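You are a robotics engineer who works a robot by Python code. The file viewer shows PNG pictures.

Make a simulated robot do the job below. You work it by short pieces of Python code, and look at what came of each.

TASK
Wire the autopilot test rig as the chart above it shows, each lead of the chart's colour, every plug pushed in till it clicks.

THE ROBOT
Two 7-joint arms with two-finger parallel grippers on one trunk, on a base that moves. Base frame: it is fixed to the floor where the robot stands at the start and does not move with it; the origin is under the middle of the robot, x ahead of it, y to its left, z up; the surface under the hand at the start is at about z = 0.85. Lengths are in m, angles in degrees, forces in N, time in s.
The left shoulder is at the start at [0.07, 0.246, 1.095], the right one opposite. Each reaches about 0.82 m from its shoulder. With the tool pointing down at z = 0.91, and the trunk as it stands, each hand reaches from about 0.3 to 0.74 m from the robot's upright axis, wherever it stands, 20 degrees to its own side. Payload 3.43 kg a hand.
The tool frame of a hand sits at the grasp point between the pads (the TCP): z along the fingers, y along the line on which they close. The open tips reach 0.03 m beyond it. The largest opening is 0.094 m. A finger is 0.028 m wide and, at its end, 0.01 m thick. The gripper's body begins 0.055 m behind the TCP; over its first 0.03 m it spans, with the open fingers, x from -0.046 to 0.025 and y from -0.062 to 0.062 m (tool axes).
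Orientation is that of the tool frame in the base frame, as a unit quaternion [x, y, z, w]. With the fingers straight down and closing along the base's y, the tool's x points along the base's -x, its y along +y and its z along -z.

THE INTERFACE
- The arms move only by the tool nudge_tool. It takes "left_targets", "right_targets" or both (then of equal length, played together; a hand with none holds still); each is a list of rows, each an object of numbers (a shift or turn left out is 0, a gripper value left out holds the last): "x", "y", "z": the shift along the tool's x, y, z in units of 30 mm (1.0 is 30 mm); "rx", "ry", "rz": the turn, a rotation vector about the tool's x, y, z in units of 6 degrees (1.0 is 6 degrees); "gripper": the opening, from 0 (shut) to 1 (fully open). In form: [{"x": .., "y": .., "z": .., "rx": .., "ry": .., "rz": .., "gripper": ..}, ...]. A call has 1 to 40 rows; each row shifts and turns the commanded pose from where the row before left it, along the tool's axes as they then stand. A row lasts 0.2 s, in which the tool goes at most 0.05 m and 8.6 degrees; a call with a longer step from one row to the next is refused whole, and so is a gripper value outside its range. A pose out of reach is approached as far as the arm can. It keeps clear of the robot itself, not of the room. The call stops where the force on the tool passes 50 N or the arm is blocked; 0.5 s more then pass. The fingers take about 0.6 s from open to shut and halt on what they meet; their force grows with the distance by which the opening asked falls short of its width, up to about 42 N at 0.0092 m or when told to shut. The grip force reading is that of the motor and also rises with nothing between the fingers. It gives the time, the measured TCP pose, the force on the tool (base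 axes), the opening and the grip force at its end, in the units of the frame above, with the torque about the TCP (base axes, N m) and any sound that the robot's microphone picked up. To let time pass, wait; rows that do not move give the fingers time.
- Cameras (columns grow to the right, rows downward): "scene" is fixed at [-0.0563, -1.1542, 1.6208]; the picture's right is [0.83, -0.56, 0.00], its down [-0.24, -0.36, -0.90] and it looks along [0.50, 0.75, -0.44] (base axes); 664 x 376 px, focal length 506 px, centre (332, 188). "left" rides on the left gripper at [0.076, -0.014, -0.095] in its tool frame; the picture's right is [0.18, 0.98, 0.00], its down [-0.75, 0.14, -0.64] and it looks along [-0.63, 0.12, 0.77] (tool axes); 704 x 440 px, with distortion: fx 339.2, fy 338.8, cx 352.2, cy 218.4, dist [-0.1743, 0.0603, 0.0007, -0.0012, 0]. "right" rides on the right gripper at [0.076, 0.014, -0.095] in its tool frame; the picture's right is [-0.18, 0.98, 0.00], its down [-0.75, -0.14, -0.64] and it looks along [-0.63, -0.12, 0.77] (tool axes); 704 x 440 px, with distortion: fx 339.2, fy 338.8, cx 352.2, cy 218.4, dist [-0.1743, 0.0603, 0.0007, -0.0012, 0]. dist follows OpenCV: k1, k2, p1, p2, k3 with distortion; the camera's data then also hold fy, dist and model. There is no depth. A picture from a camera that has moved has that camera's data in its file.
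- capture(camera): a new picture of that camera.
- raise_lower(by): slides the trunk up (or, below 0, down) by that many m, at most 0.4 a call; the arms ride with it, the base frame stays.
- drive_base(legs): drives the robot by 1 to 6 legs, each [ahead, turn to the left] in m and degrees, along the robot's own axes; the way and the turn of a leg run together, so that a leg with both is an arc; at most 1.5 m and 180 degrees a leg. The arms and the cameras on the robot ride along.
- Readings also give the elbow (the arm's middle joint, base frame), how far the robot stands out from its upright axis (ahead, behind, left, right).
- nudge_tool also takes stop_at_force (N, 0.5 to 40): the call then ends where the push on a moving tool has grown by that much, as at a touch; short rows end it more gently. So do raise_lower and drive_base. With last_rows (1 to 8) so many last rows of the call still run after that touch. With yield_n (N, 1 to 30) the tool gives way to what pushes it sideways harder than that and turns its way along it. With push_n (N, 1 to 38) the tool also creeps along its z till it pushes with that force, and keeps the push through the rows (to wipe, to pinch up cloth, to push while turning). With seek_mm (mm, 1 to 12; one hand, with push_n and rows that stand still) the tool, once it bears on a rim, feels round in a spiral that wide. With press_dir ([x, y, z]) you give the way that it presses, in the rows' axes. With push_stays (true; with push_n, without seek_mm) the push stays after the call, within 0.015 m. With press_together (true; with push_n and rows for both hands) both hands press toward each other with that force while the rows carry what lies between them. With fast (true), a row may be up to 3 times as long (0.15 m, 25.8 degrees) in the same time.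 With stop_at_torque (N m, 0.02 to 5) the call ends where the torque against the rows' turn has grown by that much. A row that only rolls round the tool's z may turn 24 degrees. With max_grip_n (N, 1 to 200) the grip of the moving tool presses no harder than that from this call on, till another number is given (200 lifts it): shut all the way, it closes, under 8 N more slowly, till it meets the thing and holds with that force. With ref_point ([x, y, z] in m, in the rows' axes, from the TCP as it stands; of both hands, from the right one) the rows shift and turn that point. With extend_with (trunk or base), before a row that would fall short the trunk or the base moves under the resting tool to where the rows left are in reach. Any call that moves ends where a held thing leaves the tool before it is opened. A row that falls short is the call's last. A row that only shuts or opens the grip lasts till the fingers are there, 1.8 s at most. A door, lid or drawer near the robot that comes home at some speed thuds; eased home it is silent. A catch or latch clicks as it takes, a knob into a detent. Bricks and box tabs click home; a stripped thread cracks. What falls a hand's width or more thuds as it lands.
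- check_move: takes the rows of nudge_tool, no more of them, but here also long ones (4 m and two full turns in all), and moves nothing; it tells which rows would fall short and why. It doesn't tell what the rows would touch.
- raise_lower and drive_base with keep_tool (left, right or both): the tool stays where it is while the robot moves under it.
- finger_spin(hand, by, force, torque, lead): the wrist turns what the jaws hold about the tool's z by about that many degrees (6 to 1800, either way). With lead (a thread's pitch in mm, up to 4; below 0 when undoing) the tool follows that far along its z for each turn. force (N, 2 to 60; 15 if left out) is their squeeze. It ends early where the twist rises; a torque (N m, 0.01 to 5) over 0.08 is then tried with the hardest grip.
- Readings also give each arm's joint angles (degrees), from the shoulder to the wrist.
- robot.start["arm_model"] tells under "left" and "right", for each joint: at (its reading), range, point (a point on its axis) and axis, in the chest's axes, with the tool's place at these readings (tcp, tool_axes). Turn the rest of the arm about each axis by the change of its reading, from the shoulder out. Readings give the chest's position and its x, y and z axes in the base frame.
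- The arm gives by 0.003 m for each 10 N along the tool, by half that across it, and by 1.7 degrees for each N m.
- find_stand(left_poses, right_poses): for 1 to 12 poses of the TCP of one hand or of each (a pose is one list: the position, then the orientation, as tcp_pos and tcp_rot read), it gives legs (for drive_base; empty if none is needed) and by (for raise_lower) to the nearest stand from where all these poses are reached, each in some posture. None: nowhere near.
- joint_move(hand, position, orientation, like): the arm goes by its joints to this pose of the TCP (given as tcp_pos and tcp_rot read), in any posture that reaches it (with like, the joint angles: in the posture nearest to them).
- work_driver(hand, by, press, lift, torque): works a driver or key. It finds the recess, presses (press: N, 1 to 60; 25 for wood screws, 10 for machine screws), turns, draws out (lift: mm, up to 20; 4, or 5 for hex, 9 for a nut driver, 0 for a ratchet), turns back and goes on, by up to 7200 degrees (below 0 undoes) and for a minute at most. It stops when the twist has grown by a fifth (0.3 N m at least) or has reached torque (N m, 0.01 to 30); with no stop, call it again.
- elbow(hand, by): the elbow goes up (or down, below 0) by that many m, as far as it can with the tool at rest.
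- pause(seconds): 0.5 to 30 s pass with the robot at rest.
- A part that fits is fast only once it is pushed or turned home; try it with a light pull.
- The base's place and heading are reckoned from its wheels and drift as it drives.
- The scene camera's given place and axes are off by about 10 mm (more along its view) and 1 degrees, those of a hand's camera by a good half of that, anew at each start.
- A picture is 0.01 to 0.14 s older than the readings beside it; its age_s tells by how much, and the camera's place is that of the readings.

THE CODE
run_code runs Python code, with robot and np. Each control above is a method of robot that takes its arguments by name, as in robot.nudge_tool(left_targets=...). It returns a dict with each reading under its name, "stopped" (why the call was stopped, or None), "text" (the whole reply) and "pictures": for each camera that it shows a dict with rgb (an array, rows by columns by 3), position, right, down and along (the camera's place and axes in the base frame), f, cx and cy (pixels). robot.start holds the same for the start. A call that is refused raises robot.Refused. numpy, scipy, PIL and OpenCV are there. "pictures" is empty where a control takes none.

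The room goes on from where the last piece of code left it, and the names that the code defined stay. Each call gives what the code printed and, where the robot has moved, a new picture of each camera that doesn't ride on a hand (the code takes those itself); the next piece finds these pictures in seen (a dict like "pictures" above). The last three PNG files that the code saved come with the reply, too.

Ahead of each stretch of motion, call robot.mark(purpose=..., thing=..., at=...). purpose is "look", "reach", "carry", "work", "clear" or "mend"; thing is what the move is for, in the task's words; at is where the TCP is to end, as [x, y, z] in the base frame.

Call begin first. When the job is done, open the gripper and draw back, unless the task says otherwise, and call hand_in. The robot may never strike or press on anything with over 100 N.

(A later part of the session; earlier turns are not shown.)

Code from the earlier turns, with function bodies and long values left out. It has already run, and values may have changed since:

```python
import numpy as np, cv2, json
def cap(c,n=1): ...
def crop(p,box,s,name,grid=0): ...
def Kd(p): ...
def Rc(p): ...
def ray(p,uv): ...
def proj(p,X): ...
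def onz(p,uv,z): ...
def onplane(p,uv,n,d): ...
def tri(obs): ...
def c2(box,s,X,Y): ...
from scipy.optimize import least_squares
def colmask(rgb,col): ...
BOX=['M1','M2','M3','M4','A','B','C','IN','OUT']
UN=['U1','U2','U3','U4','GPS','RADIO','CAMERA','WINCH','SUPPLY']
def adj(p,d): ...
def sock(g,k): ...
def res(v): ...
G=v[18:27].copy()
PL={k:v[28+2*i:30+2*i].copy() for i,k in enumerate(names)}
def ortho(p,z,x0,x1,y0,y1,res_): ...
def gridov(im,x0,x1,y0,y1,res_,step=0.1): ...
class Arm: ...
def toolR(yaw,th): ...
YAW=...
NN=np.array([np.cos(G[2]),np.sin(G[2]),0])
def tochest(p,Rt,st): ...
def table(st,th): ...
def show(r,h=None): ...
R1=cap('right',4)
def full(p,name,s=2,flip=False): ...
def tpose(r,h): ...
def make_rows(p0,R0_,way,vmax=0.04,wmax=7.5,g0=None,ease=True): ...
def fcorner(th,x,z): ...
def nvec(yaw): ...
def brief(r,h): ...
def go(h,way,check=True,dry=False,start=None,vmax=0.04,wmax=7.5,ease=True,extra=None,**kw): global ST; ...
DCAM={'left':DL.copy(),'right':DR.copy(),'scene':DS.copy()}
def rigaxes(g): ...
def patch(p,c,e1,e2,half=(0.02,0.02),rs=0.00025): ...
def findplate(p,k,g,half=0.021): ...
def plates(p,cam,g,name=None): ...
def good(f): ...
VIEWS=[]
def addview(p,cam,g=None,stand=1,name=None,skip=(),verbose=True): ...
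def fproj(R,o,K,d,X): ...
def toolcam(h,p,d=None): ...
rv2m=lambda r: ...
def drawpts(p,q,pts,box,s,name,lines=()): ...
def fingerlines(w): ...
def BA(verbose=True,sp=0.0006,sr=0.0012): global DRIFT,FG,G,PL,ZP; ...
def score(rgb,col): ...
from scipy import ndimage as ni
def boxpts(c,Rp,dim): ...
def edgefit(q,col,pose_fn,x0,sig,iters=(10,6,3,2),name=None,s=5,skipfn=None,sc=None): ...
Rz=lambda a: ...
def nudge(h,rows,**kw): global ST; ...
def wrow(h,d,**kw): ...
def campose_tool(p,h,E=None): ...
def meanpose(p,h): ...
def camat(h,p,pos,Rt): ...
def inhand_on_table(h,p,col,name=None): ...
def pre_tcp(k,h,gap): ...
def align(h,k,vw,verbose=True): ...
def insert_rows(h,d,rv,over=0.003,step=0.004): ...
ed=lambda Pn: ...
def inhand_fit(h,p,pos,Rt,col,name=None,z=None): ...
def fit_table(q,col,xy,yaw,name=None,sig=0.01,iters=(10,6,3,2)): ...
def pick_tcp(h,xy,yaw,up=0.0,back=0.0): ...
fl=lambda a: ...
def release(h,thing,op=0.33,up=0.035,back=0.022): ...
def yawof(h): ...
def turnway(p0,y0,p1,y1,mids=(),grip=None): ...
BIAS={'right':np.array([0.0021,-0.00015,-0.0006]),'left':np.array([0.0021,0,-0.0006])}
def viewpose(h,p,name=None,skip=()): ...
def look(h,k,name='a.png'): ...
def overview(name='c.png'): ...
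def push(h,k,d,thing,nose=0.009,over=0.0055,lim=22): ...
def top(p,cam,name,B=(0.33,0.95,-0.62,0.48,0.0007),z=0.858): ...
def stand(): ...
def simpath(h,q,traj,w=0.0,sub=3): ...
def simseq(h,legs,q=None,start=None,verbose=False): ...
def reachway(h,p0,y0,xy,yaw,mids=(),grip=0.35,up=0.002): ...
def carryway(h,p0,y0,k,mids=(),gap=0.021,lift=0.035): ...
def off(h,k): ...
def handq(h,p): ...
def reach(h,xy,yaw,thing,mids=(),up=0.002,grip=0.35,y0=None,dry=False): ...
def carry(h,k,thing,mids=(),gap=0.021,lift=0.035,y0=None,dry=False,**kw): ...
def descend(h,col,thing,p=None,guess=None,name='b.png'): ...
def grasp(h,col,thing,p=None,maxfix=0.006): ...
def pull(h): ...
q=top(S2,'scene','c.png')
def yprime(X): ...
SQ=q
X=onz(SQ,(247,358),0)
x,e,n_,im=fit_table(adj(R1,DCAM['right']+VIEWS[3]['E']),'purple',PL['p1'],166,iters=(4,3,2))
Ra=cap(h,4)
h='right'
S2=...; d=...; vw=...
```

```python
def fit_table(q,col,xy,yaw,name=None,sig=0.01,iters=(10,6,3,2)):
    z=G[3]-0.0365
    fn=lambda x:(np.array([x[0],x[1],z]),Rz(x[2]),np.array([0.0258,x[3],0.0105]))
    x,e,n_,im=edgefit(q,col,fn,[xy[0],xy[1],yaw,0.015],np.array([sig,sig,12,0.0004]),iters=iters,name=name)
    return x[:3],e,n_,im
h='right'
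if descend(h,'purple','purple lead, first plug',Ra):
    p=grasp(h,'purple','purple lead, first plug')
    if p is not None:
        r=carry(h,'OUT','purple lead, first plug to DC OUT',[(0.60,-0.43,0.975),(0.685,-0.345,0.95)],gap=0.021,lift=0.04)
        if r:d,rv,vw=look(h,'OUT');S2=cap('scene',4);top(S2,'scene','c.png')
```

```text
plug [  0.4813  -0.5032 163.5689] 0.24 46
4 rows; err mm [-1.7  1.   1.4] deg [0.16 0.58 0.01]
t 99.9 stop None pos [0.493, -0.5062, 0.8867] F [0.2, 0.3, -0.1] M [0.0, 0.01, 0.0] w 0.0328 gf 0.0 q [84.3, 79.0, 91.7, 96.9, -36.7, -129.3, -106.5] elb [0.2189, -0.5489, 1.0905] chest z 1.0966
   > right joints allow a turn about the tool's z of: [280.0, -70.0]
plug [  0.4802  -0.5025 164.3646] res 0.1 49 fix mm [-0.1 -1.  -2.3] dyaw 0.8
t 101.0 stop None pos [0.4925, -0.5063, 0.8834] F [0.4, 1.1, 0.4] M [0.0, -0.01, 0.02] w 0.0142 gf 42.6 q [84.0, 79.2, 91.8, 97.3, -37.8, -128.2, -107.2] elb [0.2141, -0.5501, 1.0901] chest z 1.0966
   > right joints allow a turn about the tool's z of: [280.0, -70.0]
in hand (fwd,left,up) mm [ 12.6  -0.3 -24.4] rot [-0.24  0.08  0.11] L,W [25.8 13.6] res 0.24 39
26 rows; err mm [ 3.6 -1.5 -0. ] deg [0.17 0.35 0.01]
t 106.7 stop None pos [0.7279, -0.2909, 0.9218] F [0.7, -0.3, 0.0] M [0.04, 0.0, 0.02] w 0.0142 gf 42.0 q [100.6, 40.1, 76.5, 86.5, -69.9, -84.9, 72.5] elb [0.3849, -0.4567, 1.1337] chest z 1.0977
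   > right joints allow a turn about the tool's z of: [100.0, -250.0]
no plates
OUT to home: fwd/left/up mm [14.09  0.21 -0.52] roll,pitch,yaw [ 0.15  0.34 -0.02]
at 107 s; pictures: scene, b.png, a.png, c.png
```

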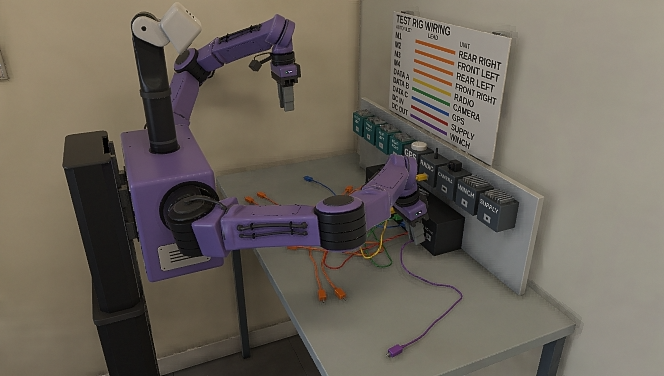

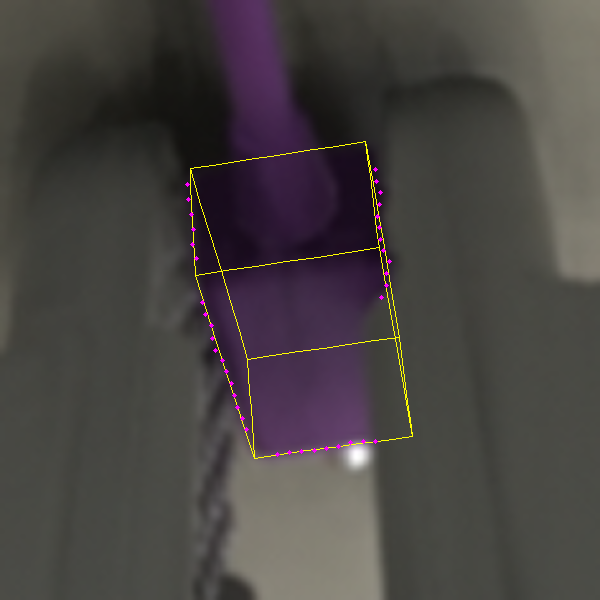

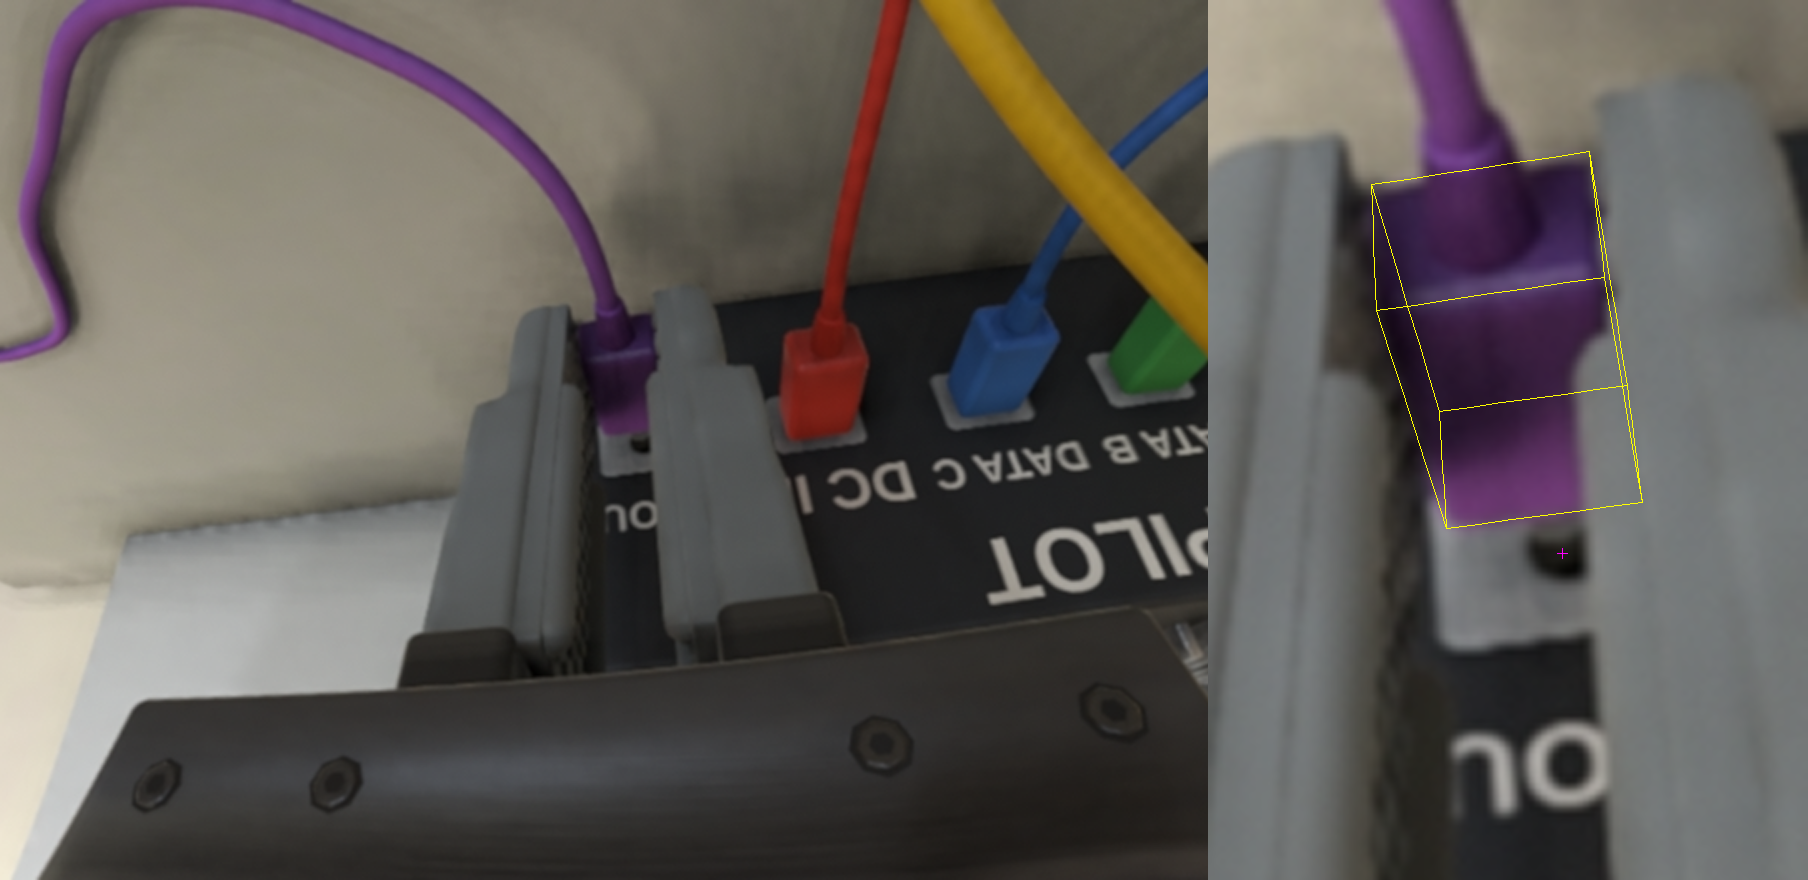

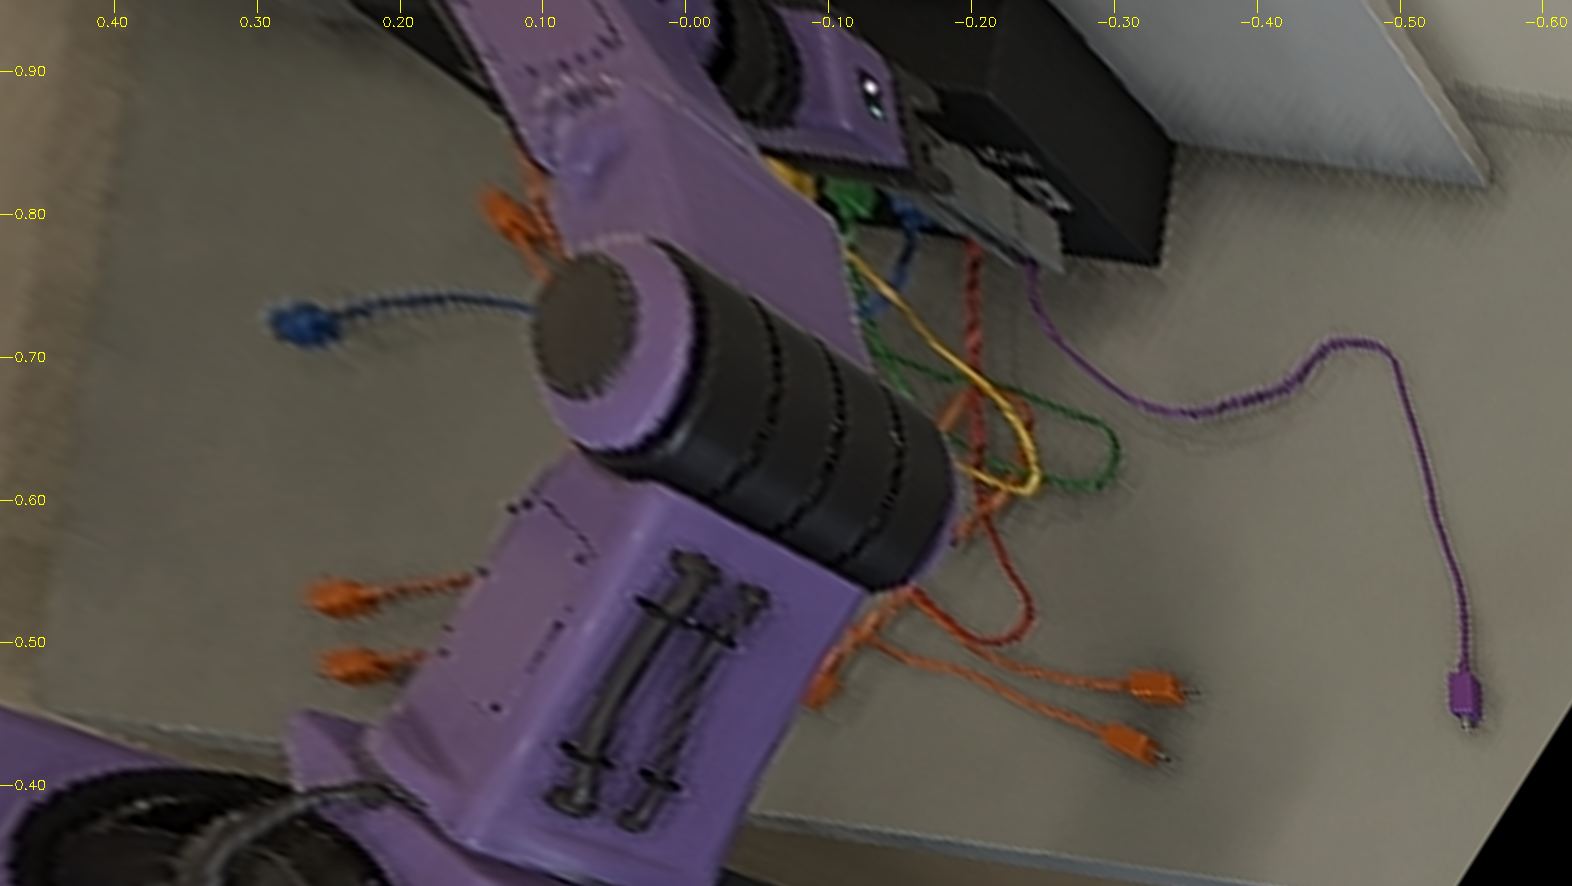

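```python
def viewpose(h,p,name=None,skip=()):
    """refine the hand's pose from the visible edges of the socket plates"""
    pos,Rt=meanpose(p,h);pm=camat(h,p,pos,Rt);K,d=Kd(p);R,o=Rc(pm),pm['position'];n,t=rigaxes(G);up=np.array([0,0,1.])
    f=p['rgbf'].astype(np.float32);gr=cv2.GaussianBlur(f.min(2),(0,0),0.5);sat=(f.max(2)-f.min(2))/(f.max(2)+10)
    hw,hh=0.0110,0.0081;Xs=[];Ns=[];Ks=[]
    for k in BOX+UN:
        c=sock(G,k)
        if k in skip or np.linalg.norm(c-o)>0.3:continue
        for u in np.linspace(-0.75,0.75,7):
            for s in(1,-1):
                Xs.append(c+t*u*hw+up*s*hh);Ns.append(up*s);Ks.append(k)
        for u in np.linspace(-0.65,0.65,5):
            for s in(1,-1):
                Xs.append(c+t*s*hw+up*u*hh);Ns.append(t*s);Ks.append(k)
    Xs,Ns,Ks=np.array(Xs),np.array(Ns),np.array(Ks);E=np.zeros(6);used=[]
    cam=lambda E:(R@rv2m((DCAM[h]+E)[3:]),o+R@(DCAM[h]+E)[:3])
    for rng in(0.0024,0.0012):
        Rq,oq=cam(E);used=[];ts=np.arange(-rng-0.0012,rng+0.00121,0.0001)
        for i in range(len(Xs)):
            Pn=Xs[i]+ts[:,None]*Ns[i];cc=(Pn-oq)@Rq
            if cc[0,2]<0.04 or np.hypot(cc[0,0],cc[0,1])>1.3*cc[0,2]:continue
            uv=fproj(Rq,oq,K,d,Pn)
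            if uv.min()<2 or uv[:,0].max()>701 or uv[:,1].max()>437:continue
            pr=ni.map_coordinates(gr,[uv[:,1],uv[:,0]],order=1);sa=ni.map_coordinates(sat,[uv[:,1],uv[:,0]],order=1)
            gd=-np.gradient(pr);j=int(np.argmax(gd[12:-12]))+12;a,b=pr[j-12],pr[j+12]
            if a<70 or b>0.62*a or sa[j-12]>0.25 or (Ks[i] in BOX and b>60):continue
            seg=pr[j-12:j+13];m=(a+b)/2;jj=np.nonzero((seg[:-1]>=m)&(seg[1:]<m))[0]
            if len(jj)!=1:continue
            jj=jj[0];tt=ts[j-12+jj]+0.0001*(seg[jj]-m)/(seg[jj]-seg[jj+1])
            tan=np.cross(n,Ns[i]);e2=fproj(Rq,oq,K,d,np.array([Xs[i]+tt*Ns[i],Xs[i]+tt*Ns[i]+tan*0.001]));dv=e2[1]-e2[0];nn=np.array([dv[1],-dv[0]])/np.linalg.norm(dv)
            used.append((i,e2[0],nn))
        if len(used)<6:print('no plate edges');return dict(p=pm,E=np.zeros(6),obs={},cam=h,stand=1,pts={})
        I=[a[0] for a in used];M_=np.array([a[1] for a in used]);N_=np.array([a[2] for a in used])
        def rf(E): return np.r_[((fproj(*cam(E),K,d,Xs[I])-M_)*N_).sum(1)/0.5,E/np.r_[[0.0008]*3,[0.0012]*3]]
        so=least_squares(rf,E,loss='cauchy',x_scale=0.001);E=so.x
    ks,cn=np.unique(Ks[I],return_counts=True)
    print('edges',dict(zip(ks.tolist(),cn.tolist())),'med px',(np.median(np.abs(so.fun[:-6]))*0.5).round(2),'shift mm',(R@E[:3]*1000).round(1))
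    return dict(p=pm,E=E,obs={},cam=h,stand=1,pts={})
d,rv,vw=look('right','OUT')
if abs(d[1])<0.002 and abs(d[2])<0.002:
    ok=push('right','OUT',d+[0,0,0.0006],'purple lead, plug into DC OUT')
    d,rv,vw=look('right','OUT')
```

```text
edges {'B': 15, 'C': 12, 'IN': 3, 'OUT': 9} med px 0.12 shift mm [-0.5 -0.2  0.5]
OUT to home: fwd/left/up mm [14.52  0.46 -1.03] roll,pitch,yaw [ 0.13  0.33 -0.01]
t 109.0 stop None pos [0.7416, -0.2921, 0.9204] F [-10.6, 1.6, -1.3] M [0.04, 0.32, 0.0] w 0.0142 gf 42.1 q [98.3, 37.4, 78.3, 80.9, -69.5, -85.6, 69.8] elb [0.3951, -0.4494, 1.1292] chest z 1.101
   > right joints allow a turn about the tool's z of: [170.0, -240.0]
   > heard: snap
moved mm [13.7  0.8 -1.4] wanted [14.5  0.5 -0.4]
t 109.9 stop None pos [0.7412, -0.2921, 0.9199] F [2.2, 0.2, 0.6] M [0.0, -0.08, 0.04] w 0.0142 gf 42.2 q [98.6, 38.3, 78.1, 82.6, -70.6, -84.8, 70.5] elb [0.3918, -0.4524, 1.129] chest z 1.1004
   > right joints allow a turn about the tool's z of: [170.0, -240.0]
pull N 2.1 gave mm 0.4
edges {'A': 3, 'B': 12, 'C': 11, 'IN': 3} med px 0.1 shift mm [-0.1 -0.1  0.9]
OUT to home: fwd/left/up mm [ 0.41 -0.07 -0.52] roll,pitch,yaw [0.18 0.11 0.19]
at 110 s; pictures: scene, a.png
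```

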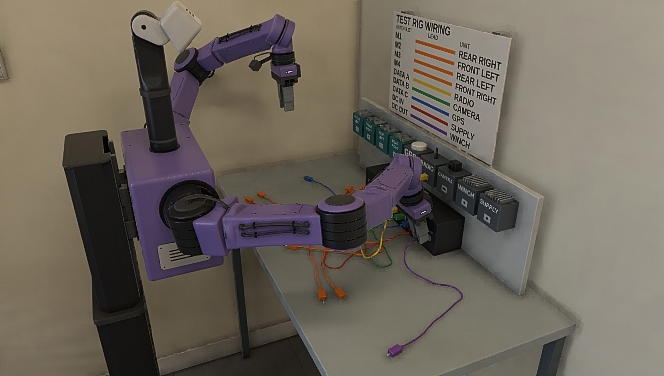

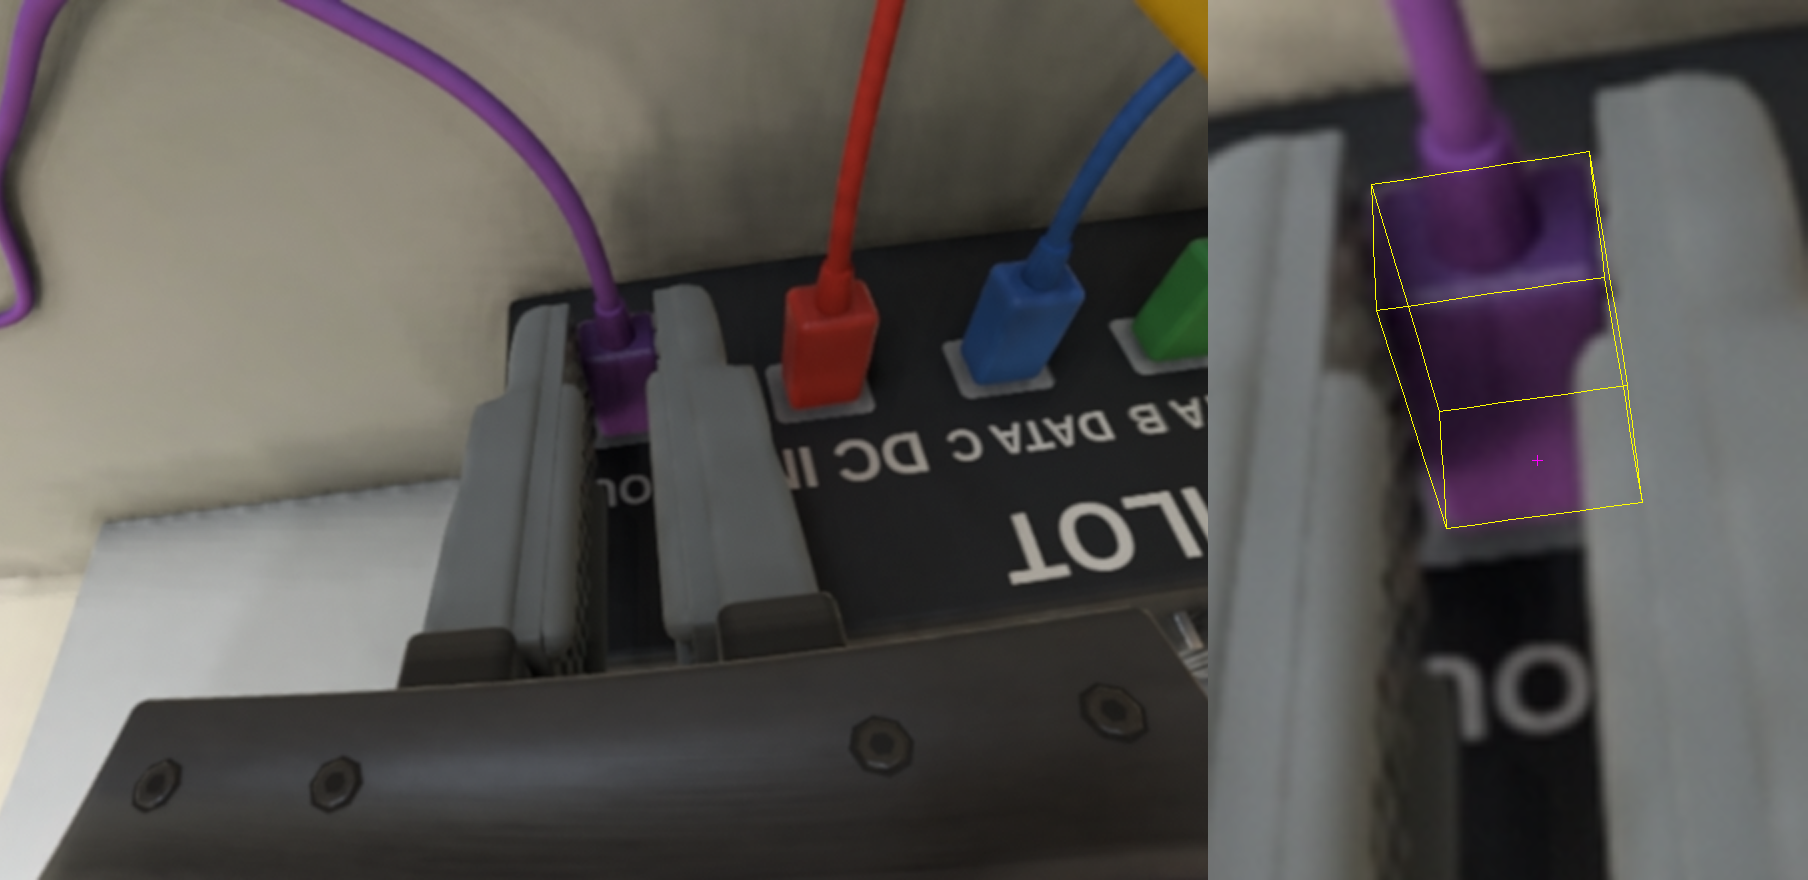

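```python
h='right'
S2=cap('scene',4);q=top(S2,'scene','c.png')
x,e,n_,im=fit_table(q,'purple',(0.466,-0.546),178,'b.png',iters=(4,3,2));print(x,e,n_)
release(h,'purple lead at DC OUT')
r=reach(h,x[:2],x[2],'purple lead, second plug',mids=[(0.66,-0.40,0.985)],up=0.04)
Ra=cap(h,4);full(Ra,'a.png')
```

```text
[  0.4619  -0.5466 180.3371] 0.2156472606003716 9
t 111.5 stop None pos [0.7167, -0.29, 0.9562] F [0.4, 0.2, 0.0] M [-0.01, -0.02, 0.01] w 0.0307 gf 0.0 q [103.5, 41.7, 78.1, 89.2, -66.9, -89.4, 75.2] elb [0.3756, -0.466, 1.1468] chest z 1.0987
   > right joints allow a turn about the tool's z of: [100.0, -250.0]
27 rows; err mm [1.7 0.9 0.1] deg [-0.12  0.19  0.38]
t 117.5 stop None pos [0.4806, -0.5456, 0.9251] F [-0.4, 0.0, -0.4] M [0.0, 0.0, 0.01] w 0.0321 gf 0.2 q [84.5, 81.8, 97.2, 96.4, -33.3, -142.0, -118.6] elb [0.2026, -0.5518, 1.0948] chest z 1.0993
   > right joints allow a turn about the tool's z of: [290.0, -70.0]
at 117 s; pictures: scene, c.png, b.png, a.png
```

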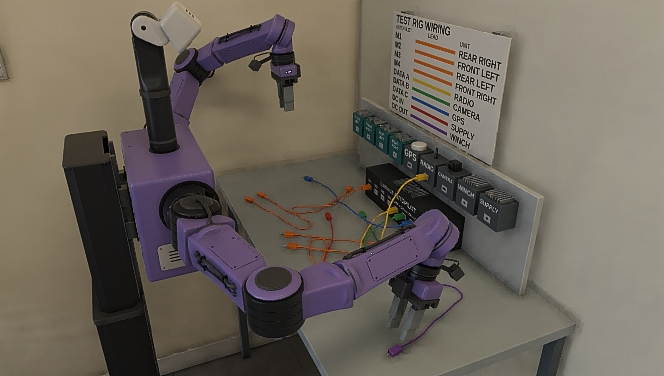

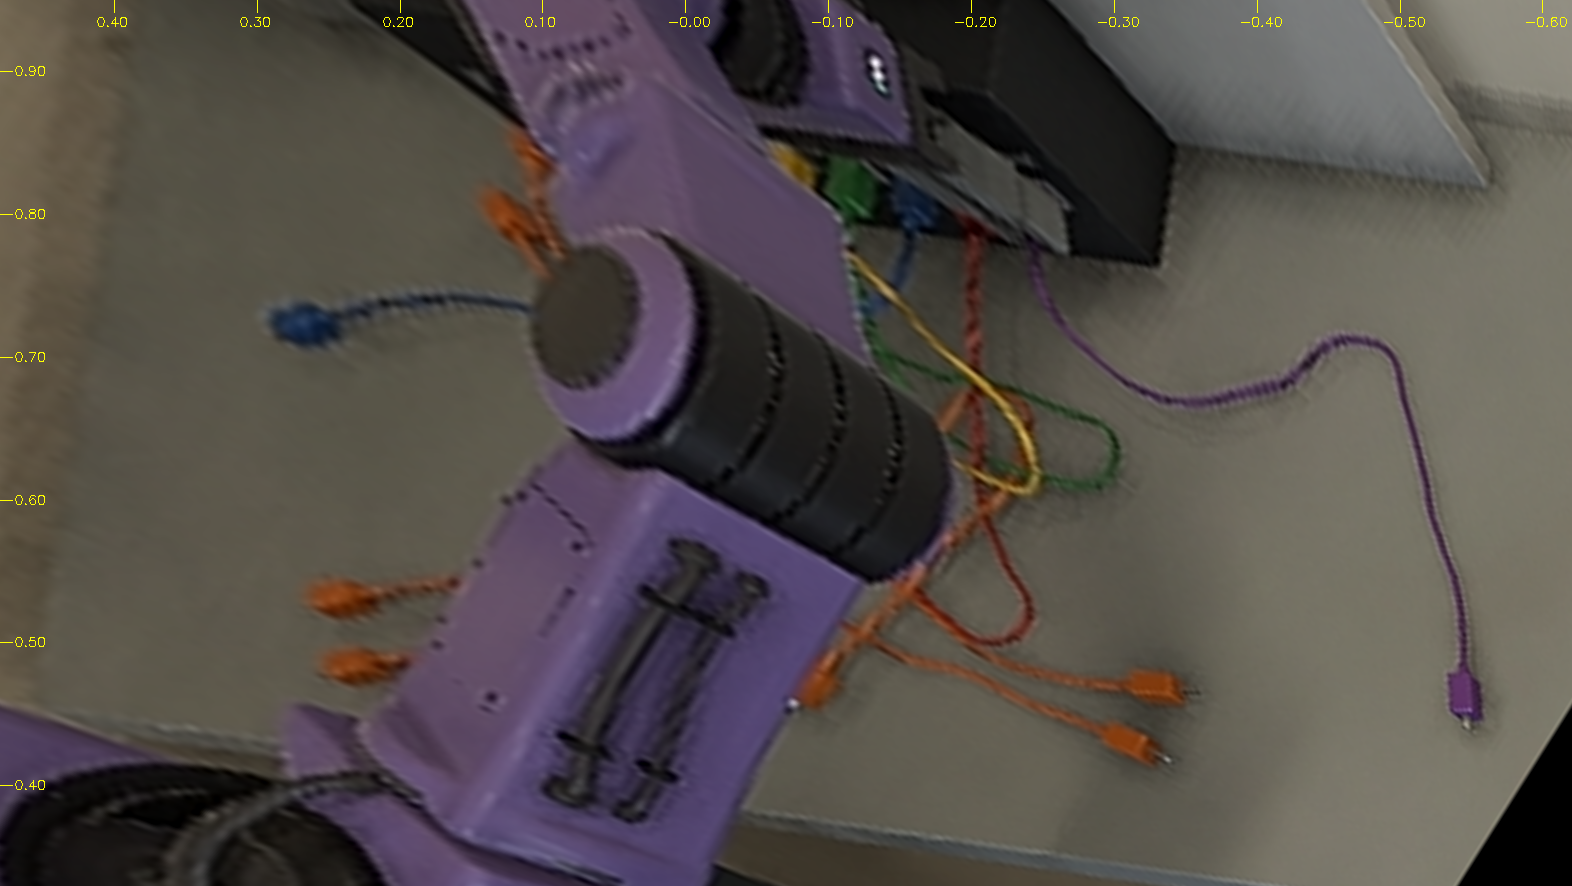

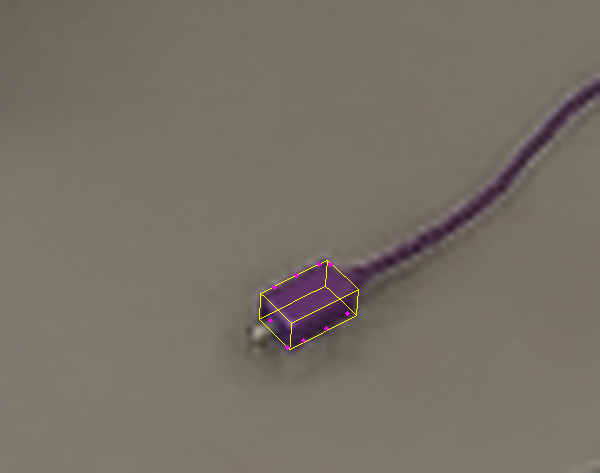

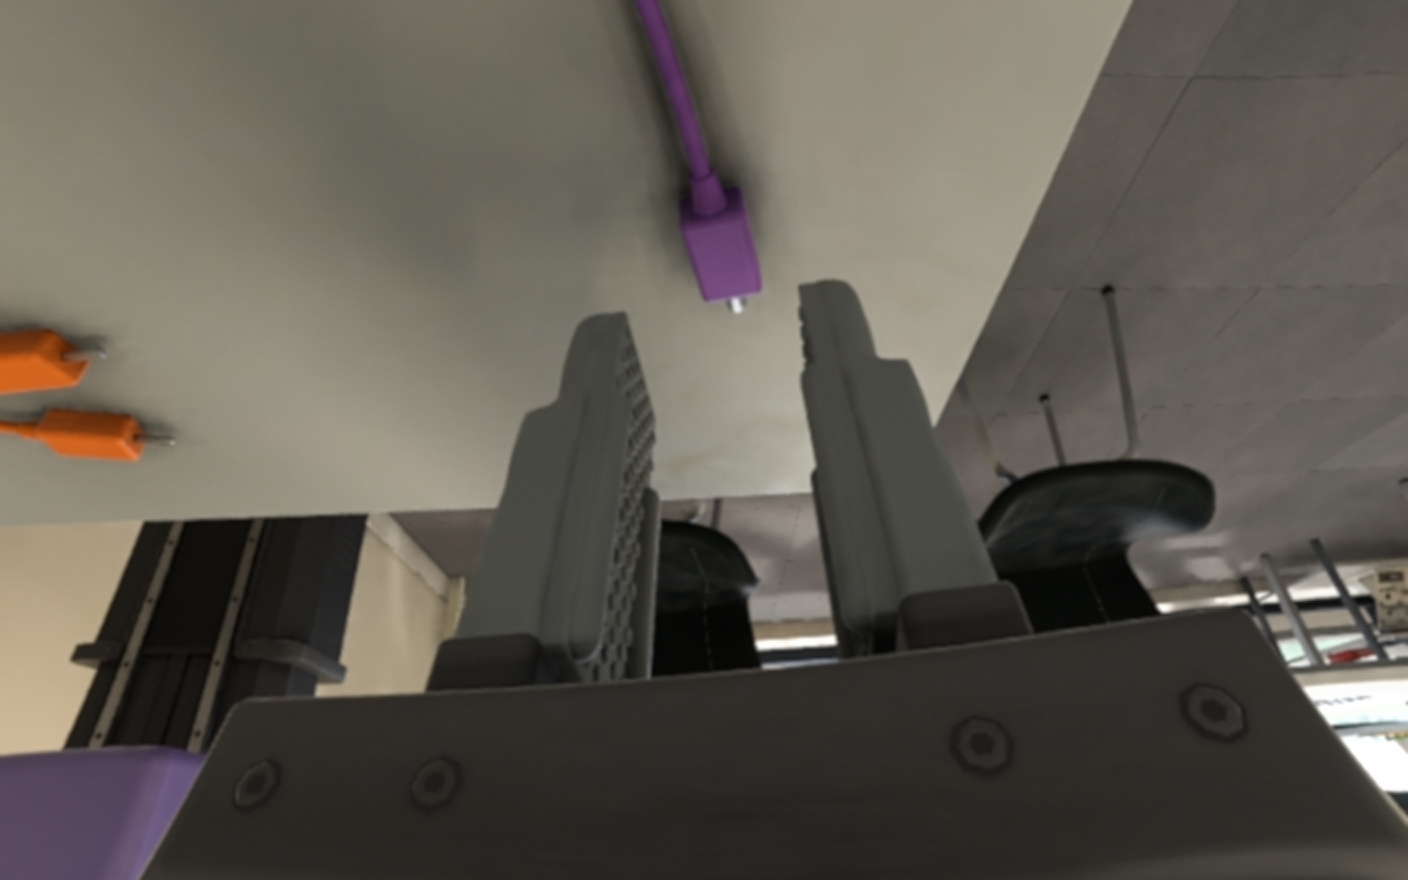

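```python
h='right'
if descend(h,'purple','purple lead, second plug',Ra):
    p=grasp(h,'purple','purple lead, second plug')
    if p is not None:
        r=carry(h,'WINCH','purple lead, second plug to WINCH',[(0.60,-0.47,1.03)],gap=0.022,lift=0.04,y0=yawof(h)%360)
        if r:d,rv,vw=look(h,'WINCH');S2=cap('scene',4);crop(S2,(220,95,540,376),4,'c.png')
```

```text
plug [   0.4649   -0.5474 -176.4132] 0.17 45
4 rows; err mm [ 0.5 -0.6  1.5] deg [ 0.17  0.2  -0.25]
t 118.9 stop None pos [0.4794, -0.5471, 0.8868] F [0.2, -0.5, -0.2] M [0.0, 0.0, -0.01] w 0.0321 gf 0.1 q [77.4, 81.7, 99.1, 96.4, -42.0, -133.0, -127.7] elb [0.2037, -0.552, 1.0854] chest z 1.0971
   > right joints allow a turn about the tool's z of: [300.0, -40.0]
plug [   0.4654   -0.5481 -175.9991] res 0.13 49 fix mm [-0.7  0.1 -1.9] dyaw 0.7
t 119.8 stop None pos [0.4795, -0.5457, 0.8832] F [-0.4, -0.9, 0.8] M [-0.03, 0.0, -0.03] w 0.0148 gf 42.3 q [77.3, 81.7, 99.0, 96.5, -42.4, -132.5, -128.0] elb [0.2059, -0.5533, 1.09] chest z 1.0971
   > right joints allow a turn about the tool's z of: [300.0, -40.0]
in hand (fwd,left,up) mm [ 13.4  -0.3 -25.3] rot [ 0.14  0.18 -0.42] L,W [25.5 13.9] res 0.27 40
28 rows; err mm [-1.5  0.4  1.9] deg [-0.1  -0.33  0.67]
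t 126.0 stop None pos [0.7435, -0.3768, 1.0607] F [0.3, -0.3, 0.2] M [-0.01, 0.02, 0.01] w 0.0148 gf 41.7 q [110.2, 42.0, 82.3, 71.9, -55.1, -101.7, 60.7] elb [0.3689, -0.4624, 1.1735] chest z 1.0981
   > right joints allow a turn about the tool's z of: [170.0, -240.0]
edges {'CAMERA': 24, 'IN': 4, 'OUT': 9, 'RADIO': 9, 'SUPPLY': 24, 'WINCH': 11} med px 0.18 shift mm [0.4 0.2 0.6]
WINCH to home: fwd/left/up mm [20.37  0.6  -1.96] roll,pitch,yaw [-0.17 -0.18  0.2 ]
at 126 s; pictures: scene, b.png, a.png, c.png
```

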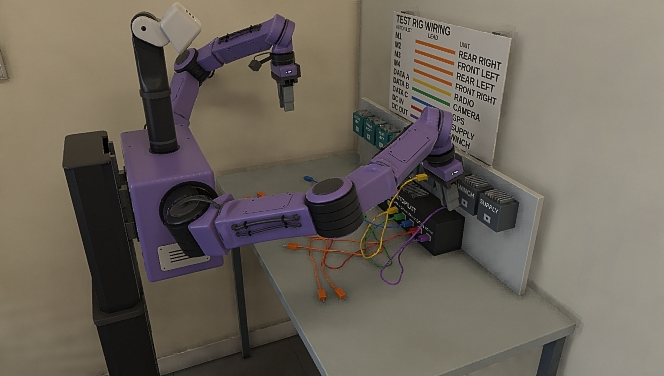

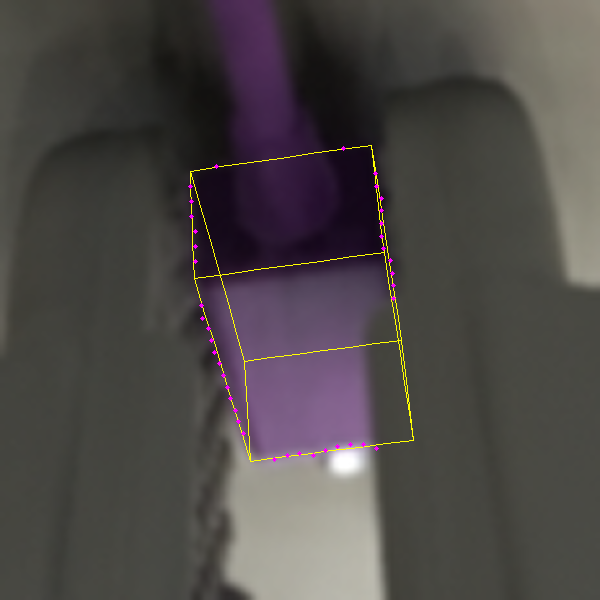

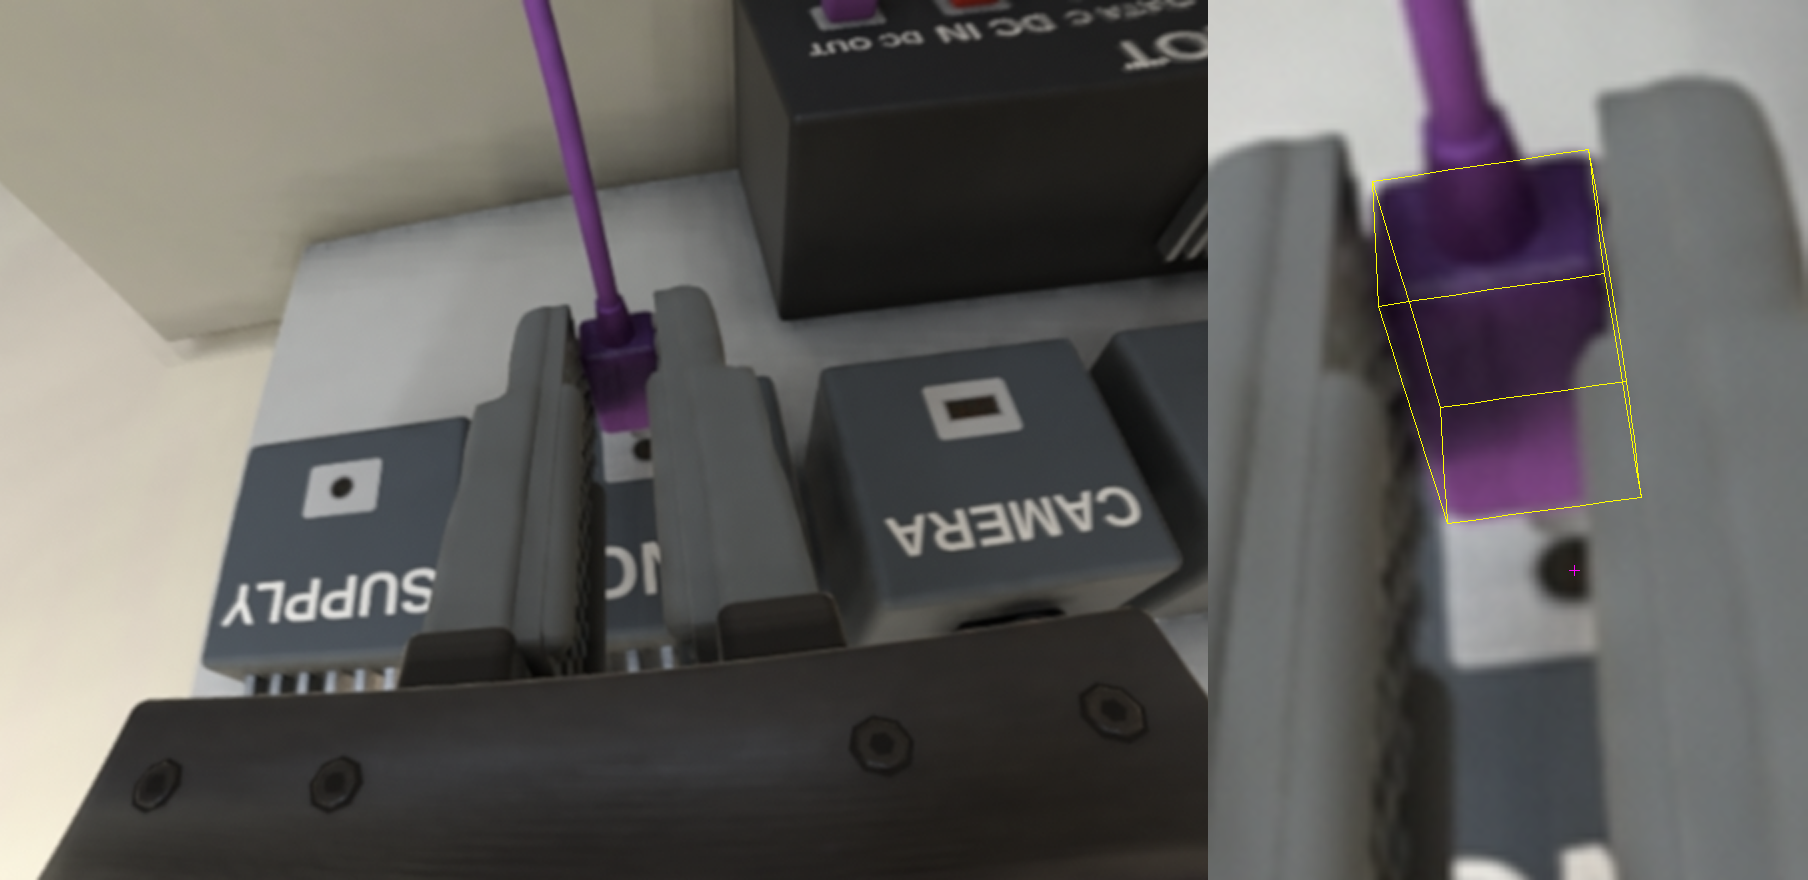

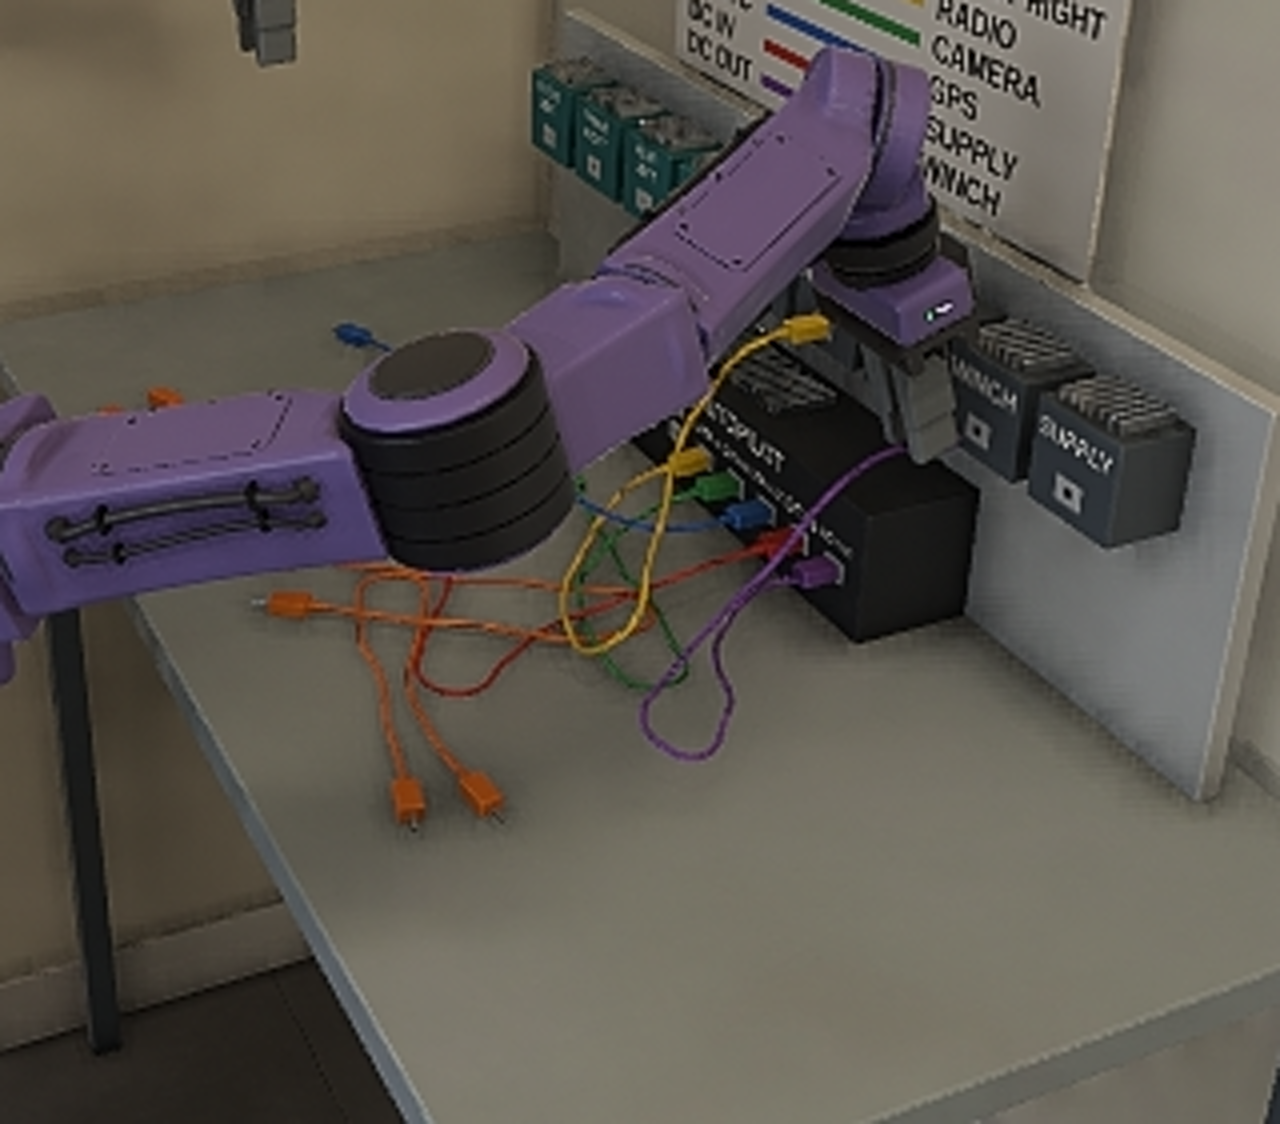

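```python
ok=push('right','WINCH',d,'purple lead, plug into WINCH')
d,rv,vw=look('right','WINCH')
L3=cap('left',5);top(L3,'left','b.png',B=(0.55,0.88,-0.34,0.32,0.00042))
qL=handq('left',L3)
for k,col,g in(('g2','green',(0.733,-0.052,76)),('r1','red',(0.638,-0.005,70)),('bl2','blue',(0.72,0.263,103))):
    x,e,n_,im=fit_table(qL,col,g[:2],g[2],iters=(5,3,2));print(k,x,e,n_);PL[k]=x[:2];YAW[k]=x[2]
```

```text
t 129.2 stop None pos [0.7631, -0.3799, 1.0599] F [-12.0, 0.8, -1.1] M [0.02, 0.4, -0.07] w 0.0148 gf 42.1 q [109.0, 36.6, 81.7, 62.6, -54.2, -101.5, 57.1] elb [0.3866, -0.4465, 1.1767] chest z 1.0982
   > right joints allow a turn about the tool's z of: [120.0, -230.0]
   > heard: snap
moved mm [19.8 -0.3 -0.8] wanted [20.4  0.6 -2. ]
t 130.1 stop None pos [0.7626, -0.3799, 1.0594] F [4.8, -0.9, 1.9] M [-0.03, -0.11, -0.01] w 0.0148 gf 41.4 q [109.6, 38.3, 81.4, 65.5, -55.2, -100.2, 58.0] elb [0.381, -0.4523, 1.1761] chest z 1.0979
   > right joints allow a turn about the tool's z of: [120.0, -240.0]
pull N 4.9 gave mm 0.5
edges {'CAMERA': 24, 'RADIO': 3, 'SUPPLY': 24} med px 0.18 shift mm [-0.4 -0.4  0.1]
WINCH to home: fwd/left/up mm [ 0.56  0.2  -0.71] roll,pitch,yaw [-0.17 -0.41  0.01]
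g2 [ 0.7303 -0.0515 71.8605] 0.09166999952079417 15
r1 [ 0.6384 -0.0022 69.2014] 0.07370978226483174 18
bl2 [  0.7195   0.2613 105.096 ] 0.12989239656170284 16
at 130 s; pictures: scene, a.png, b.png
```

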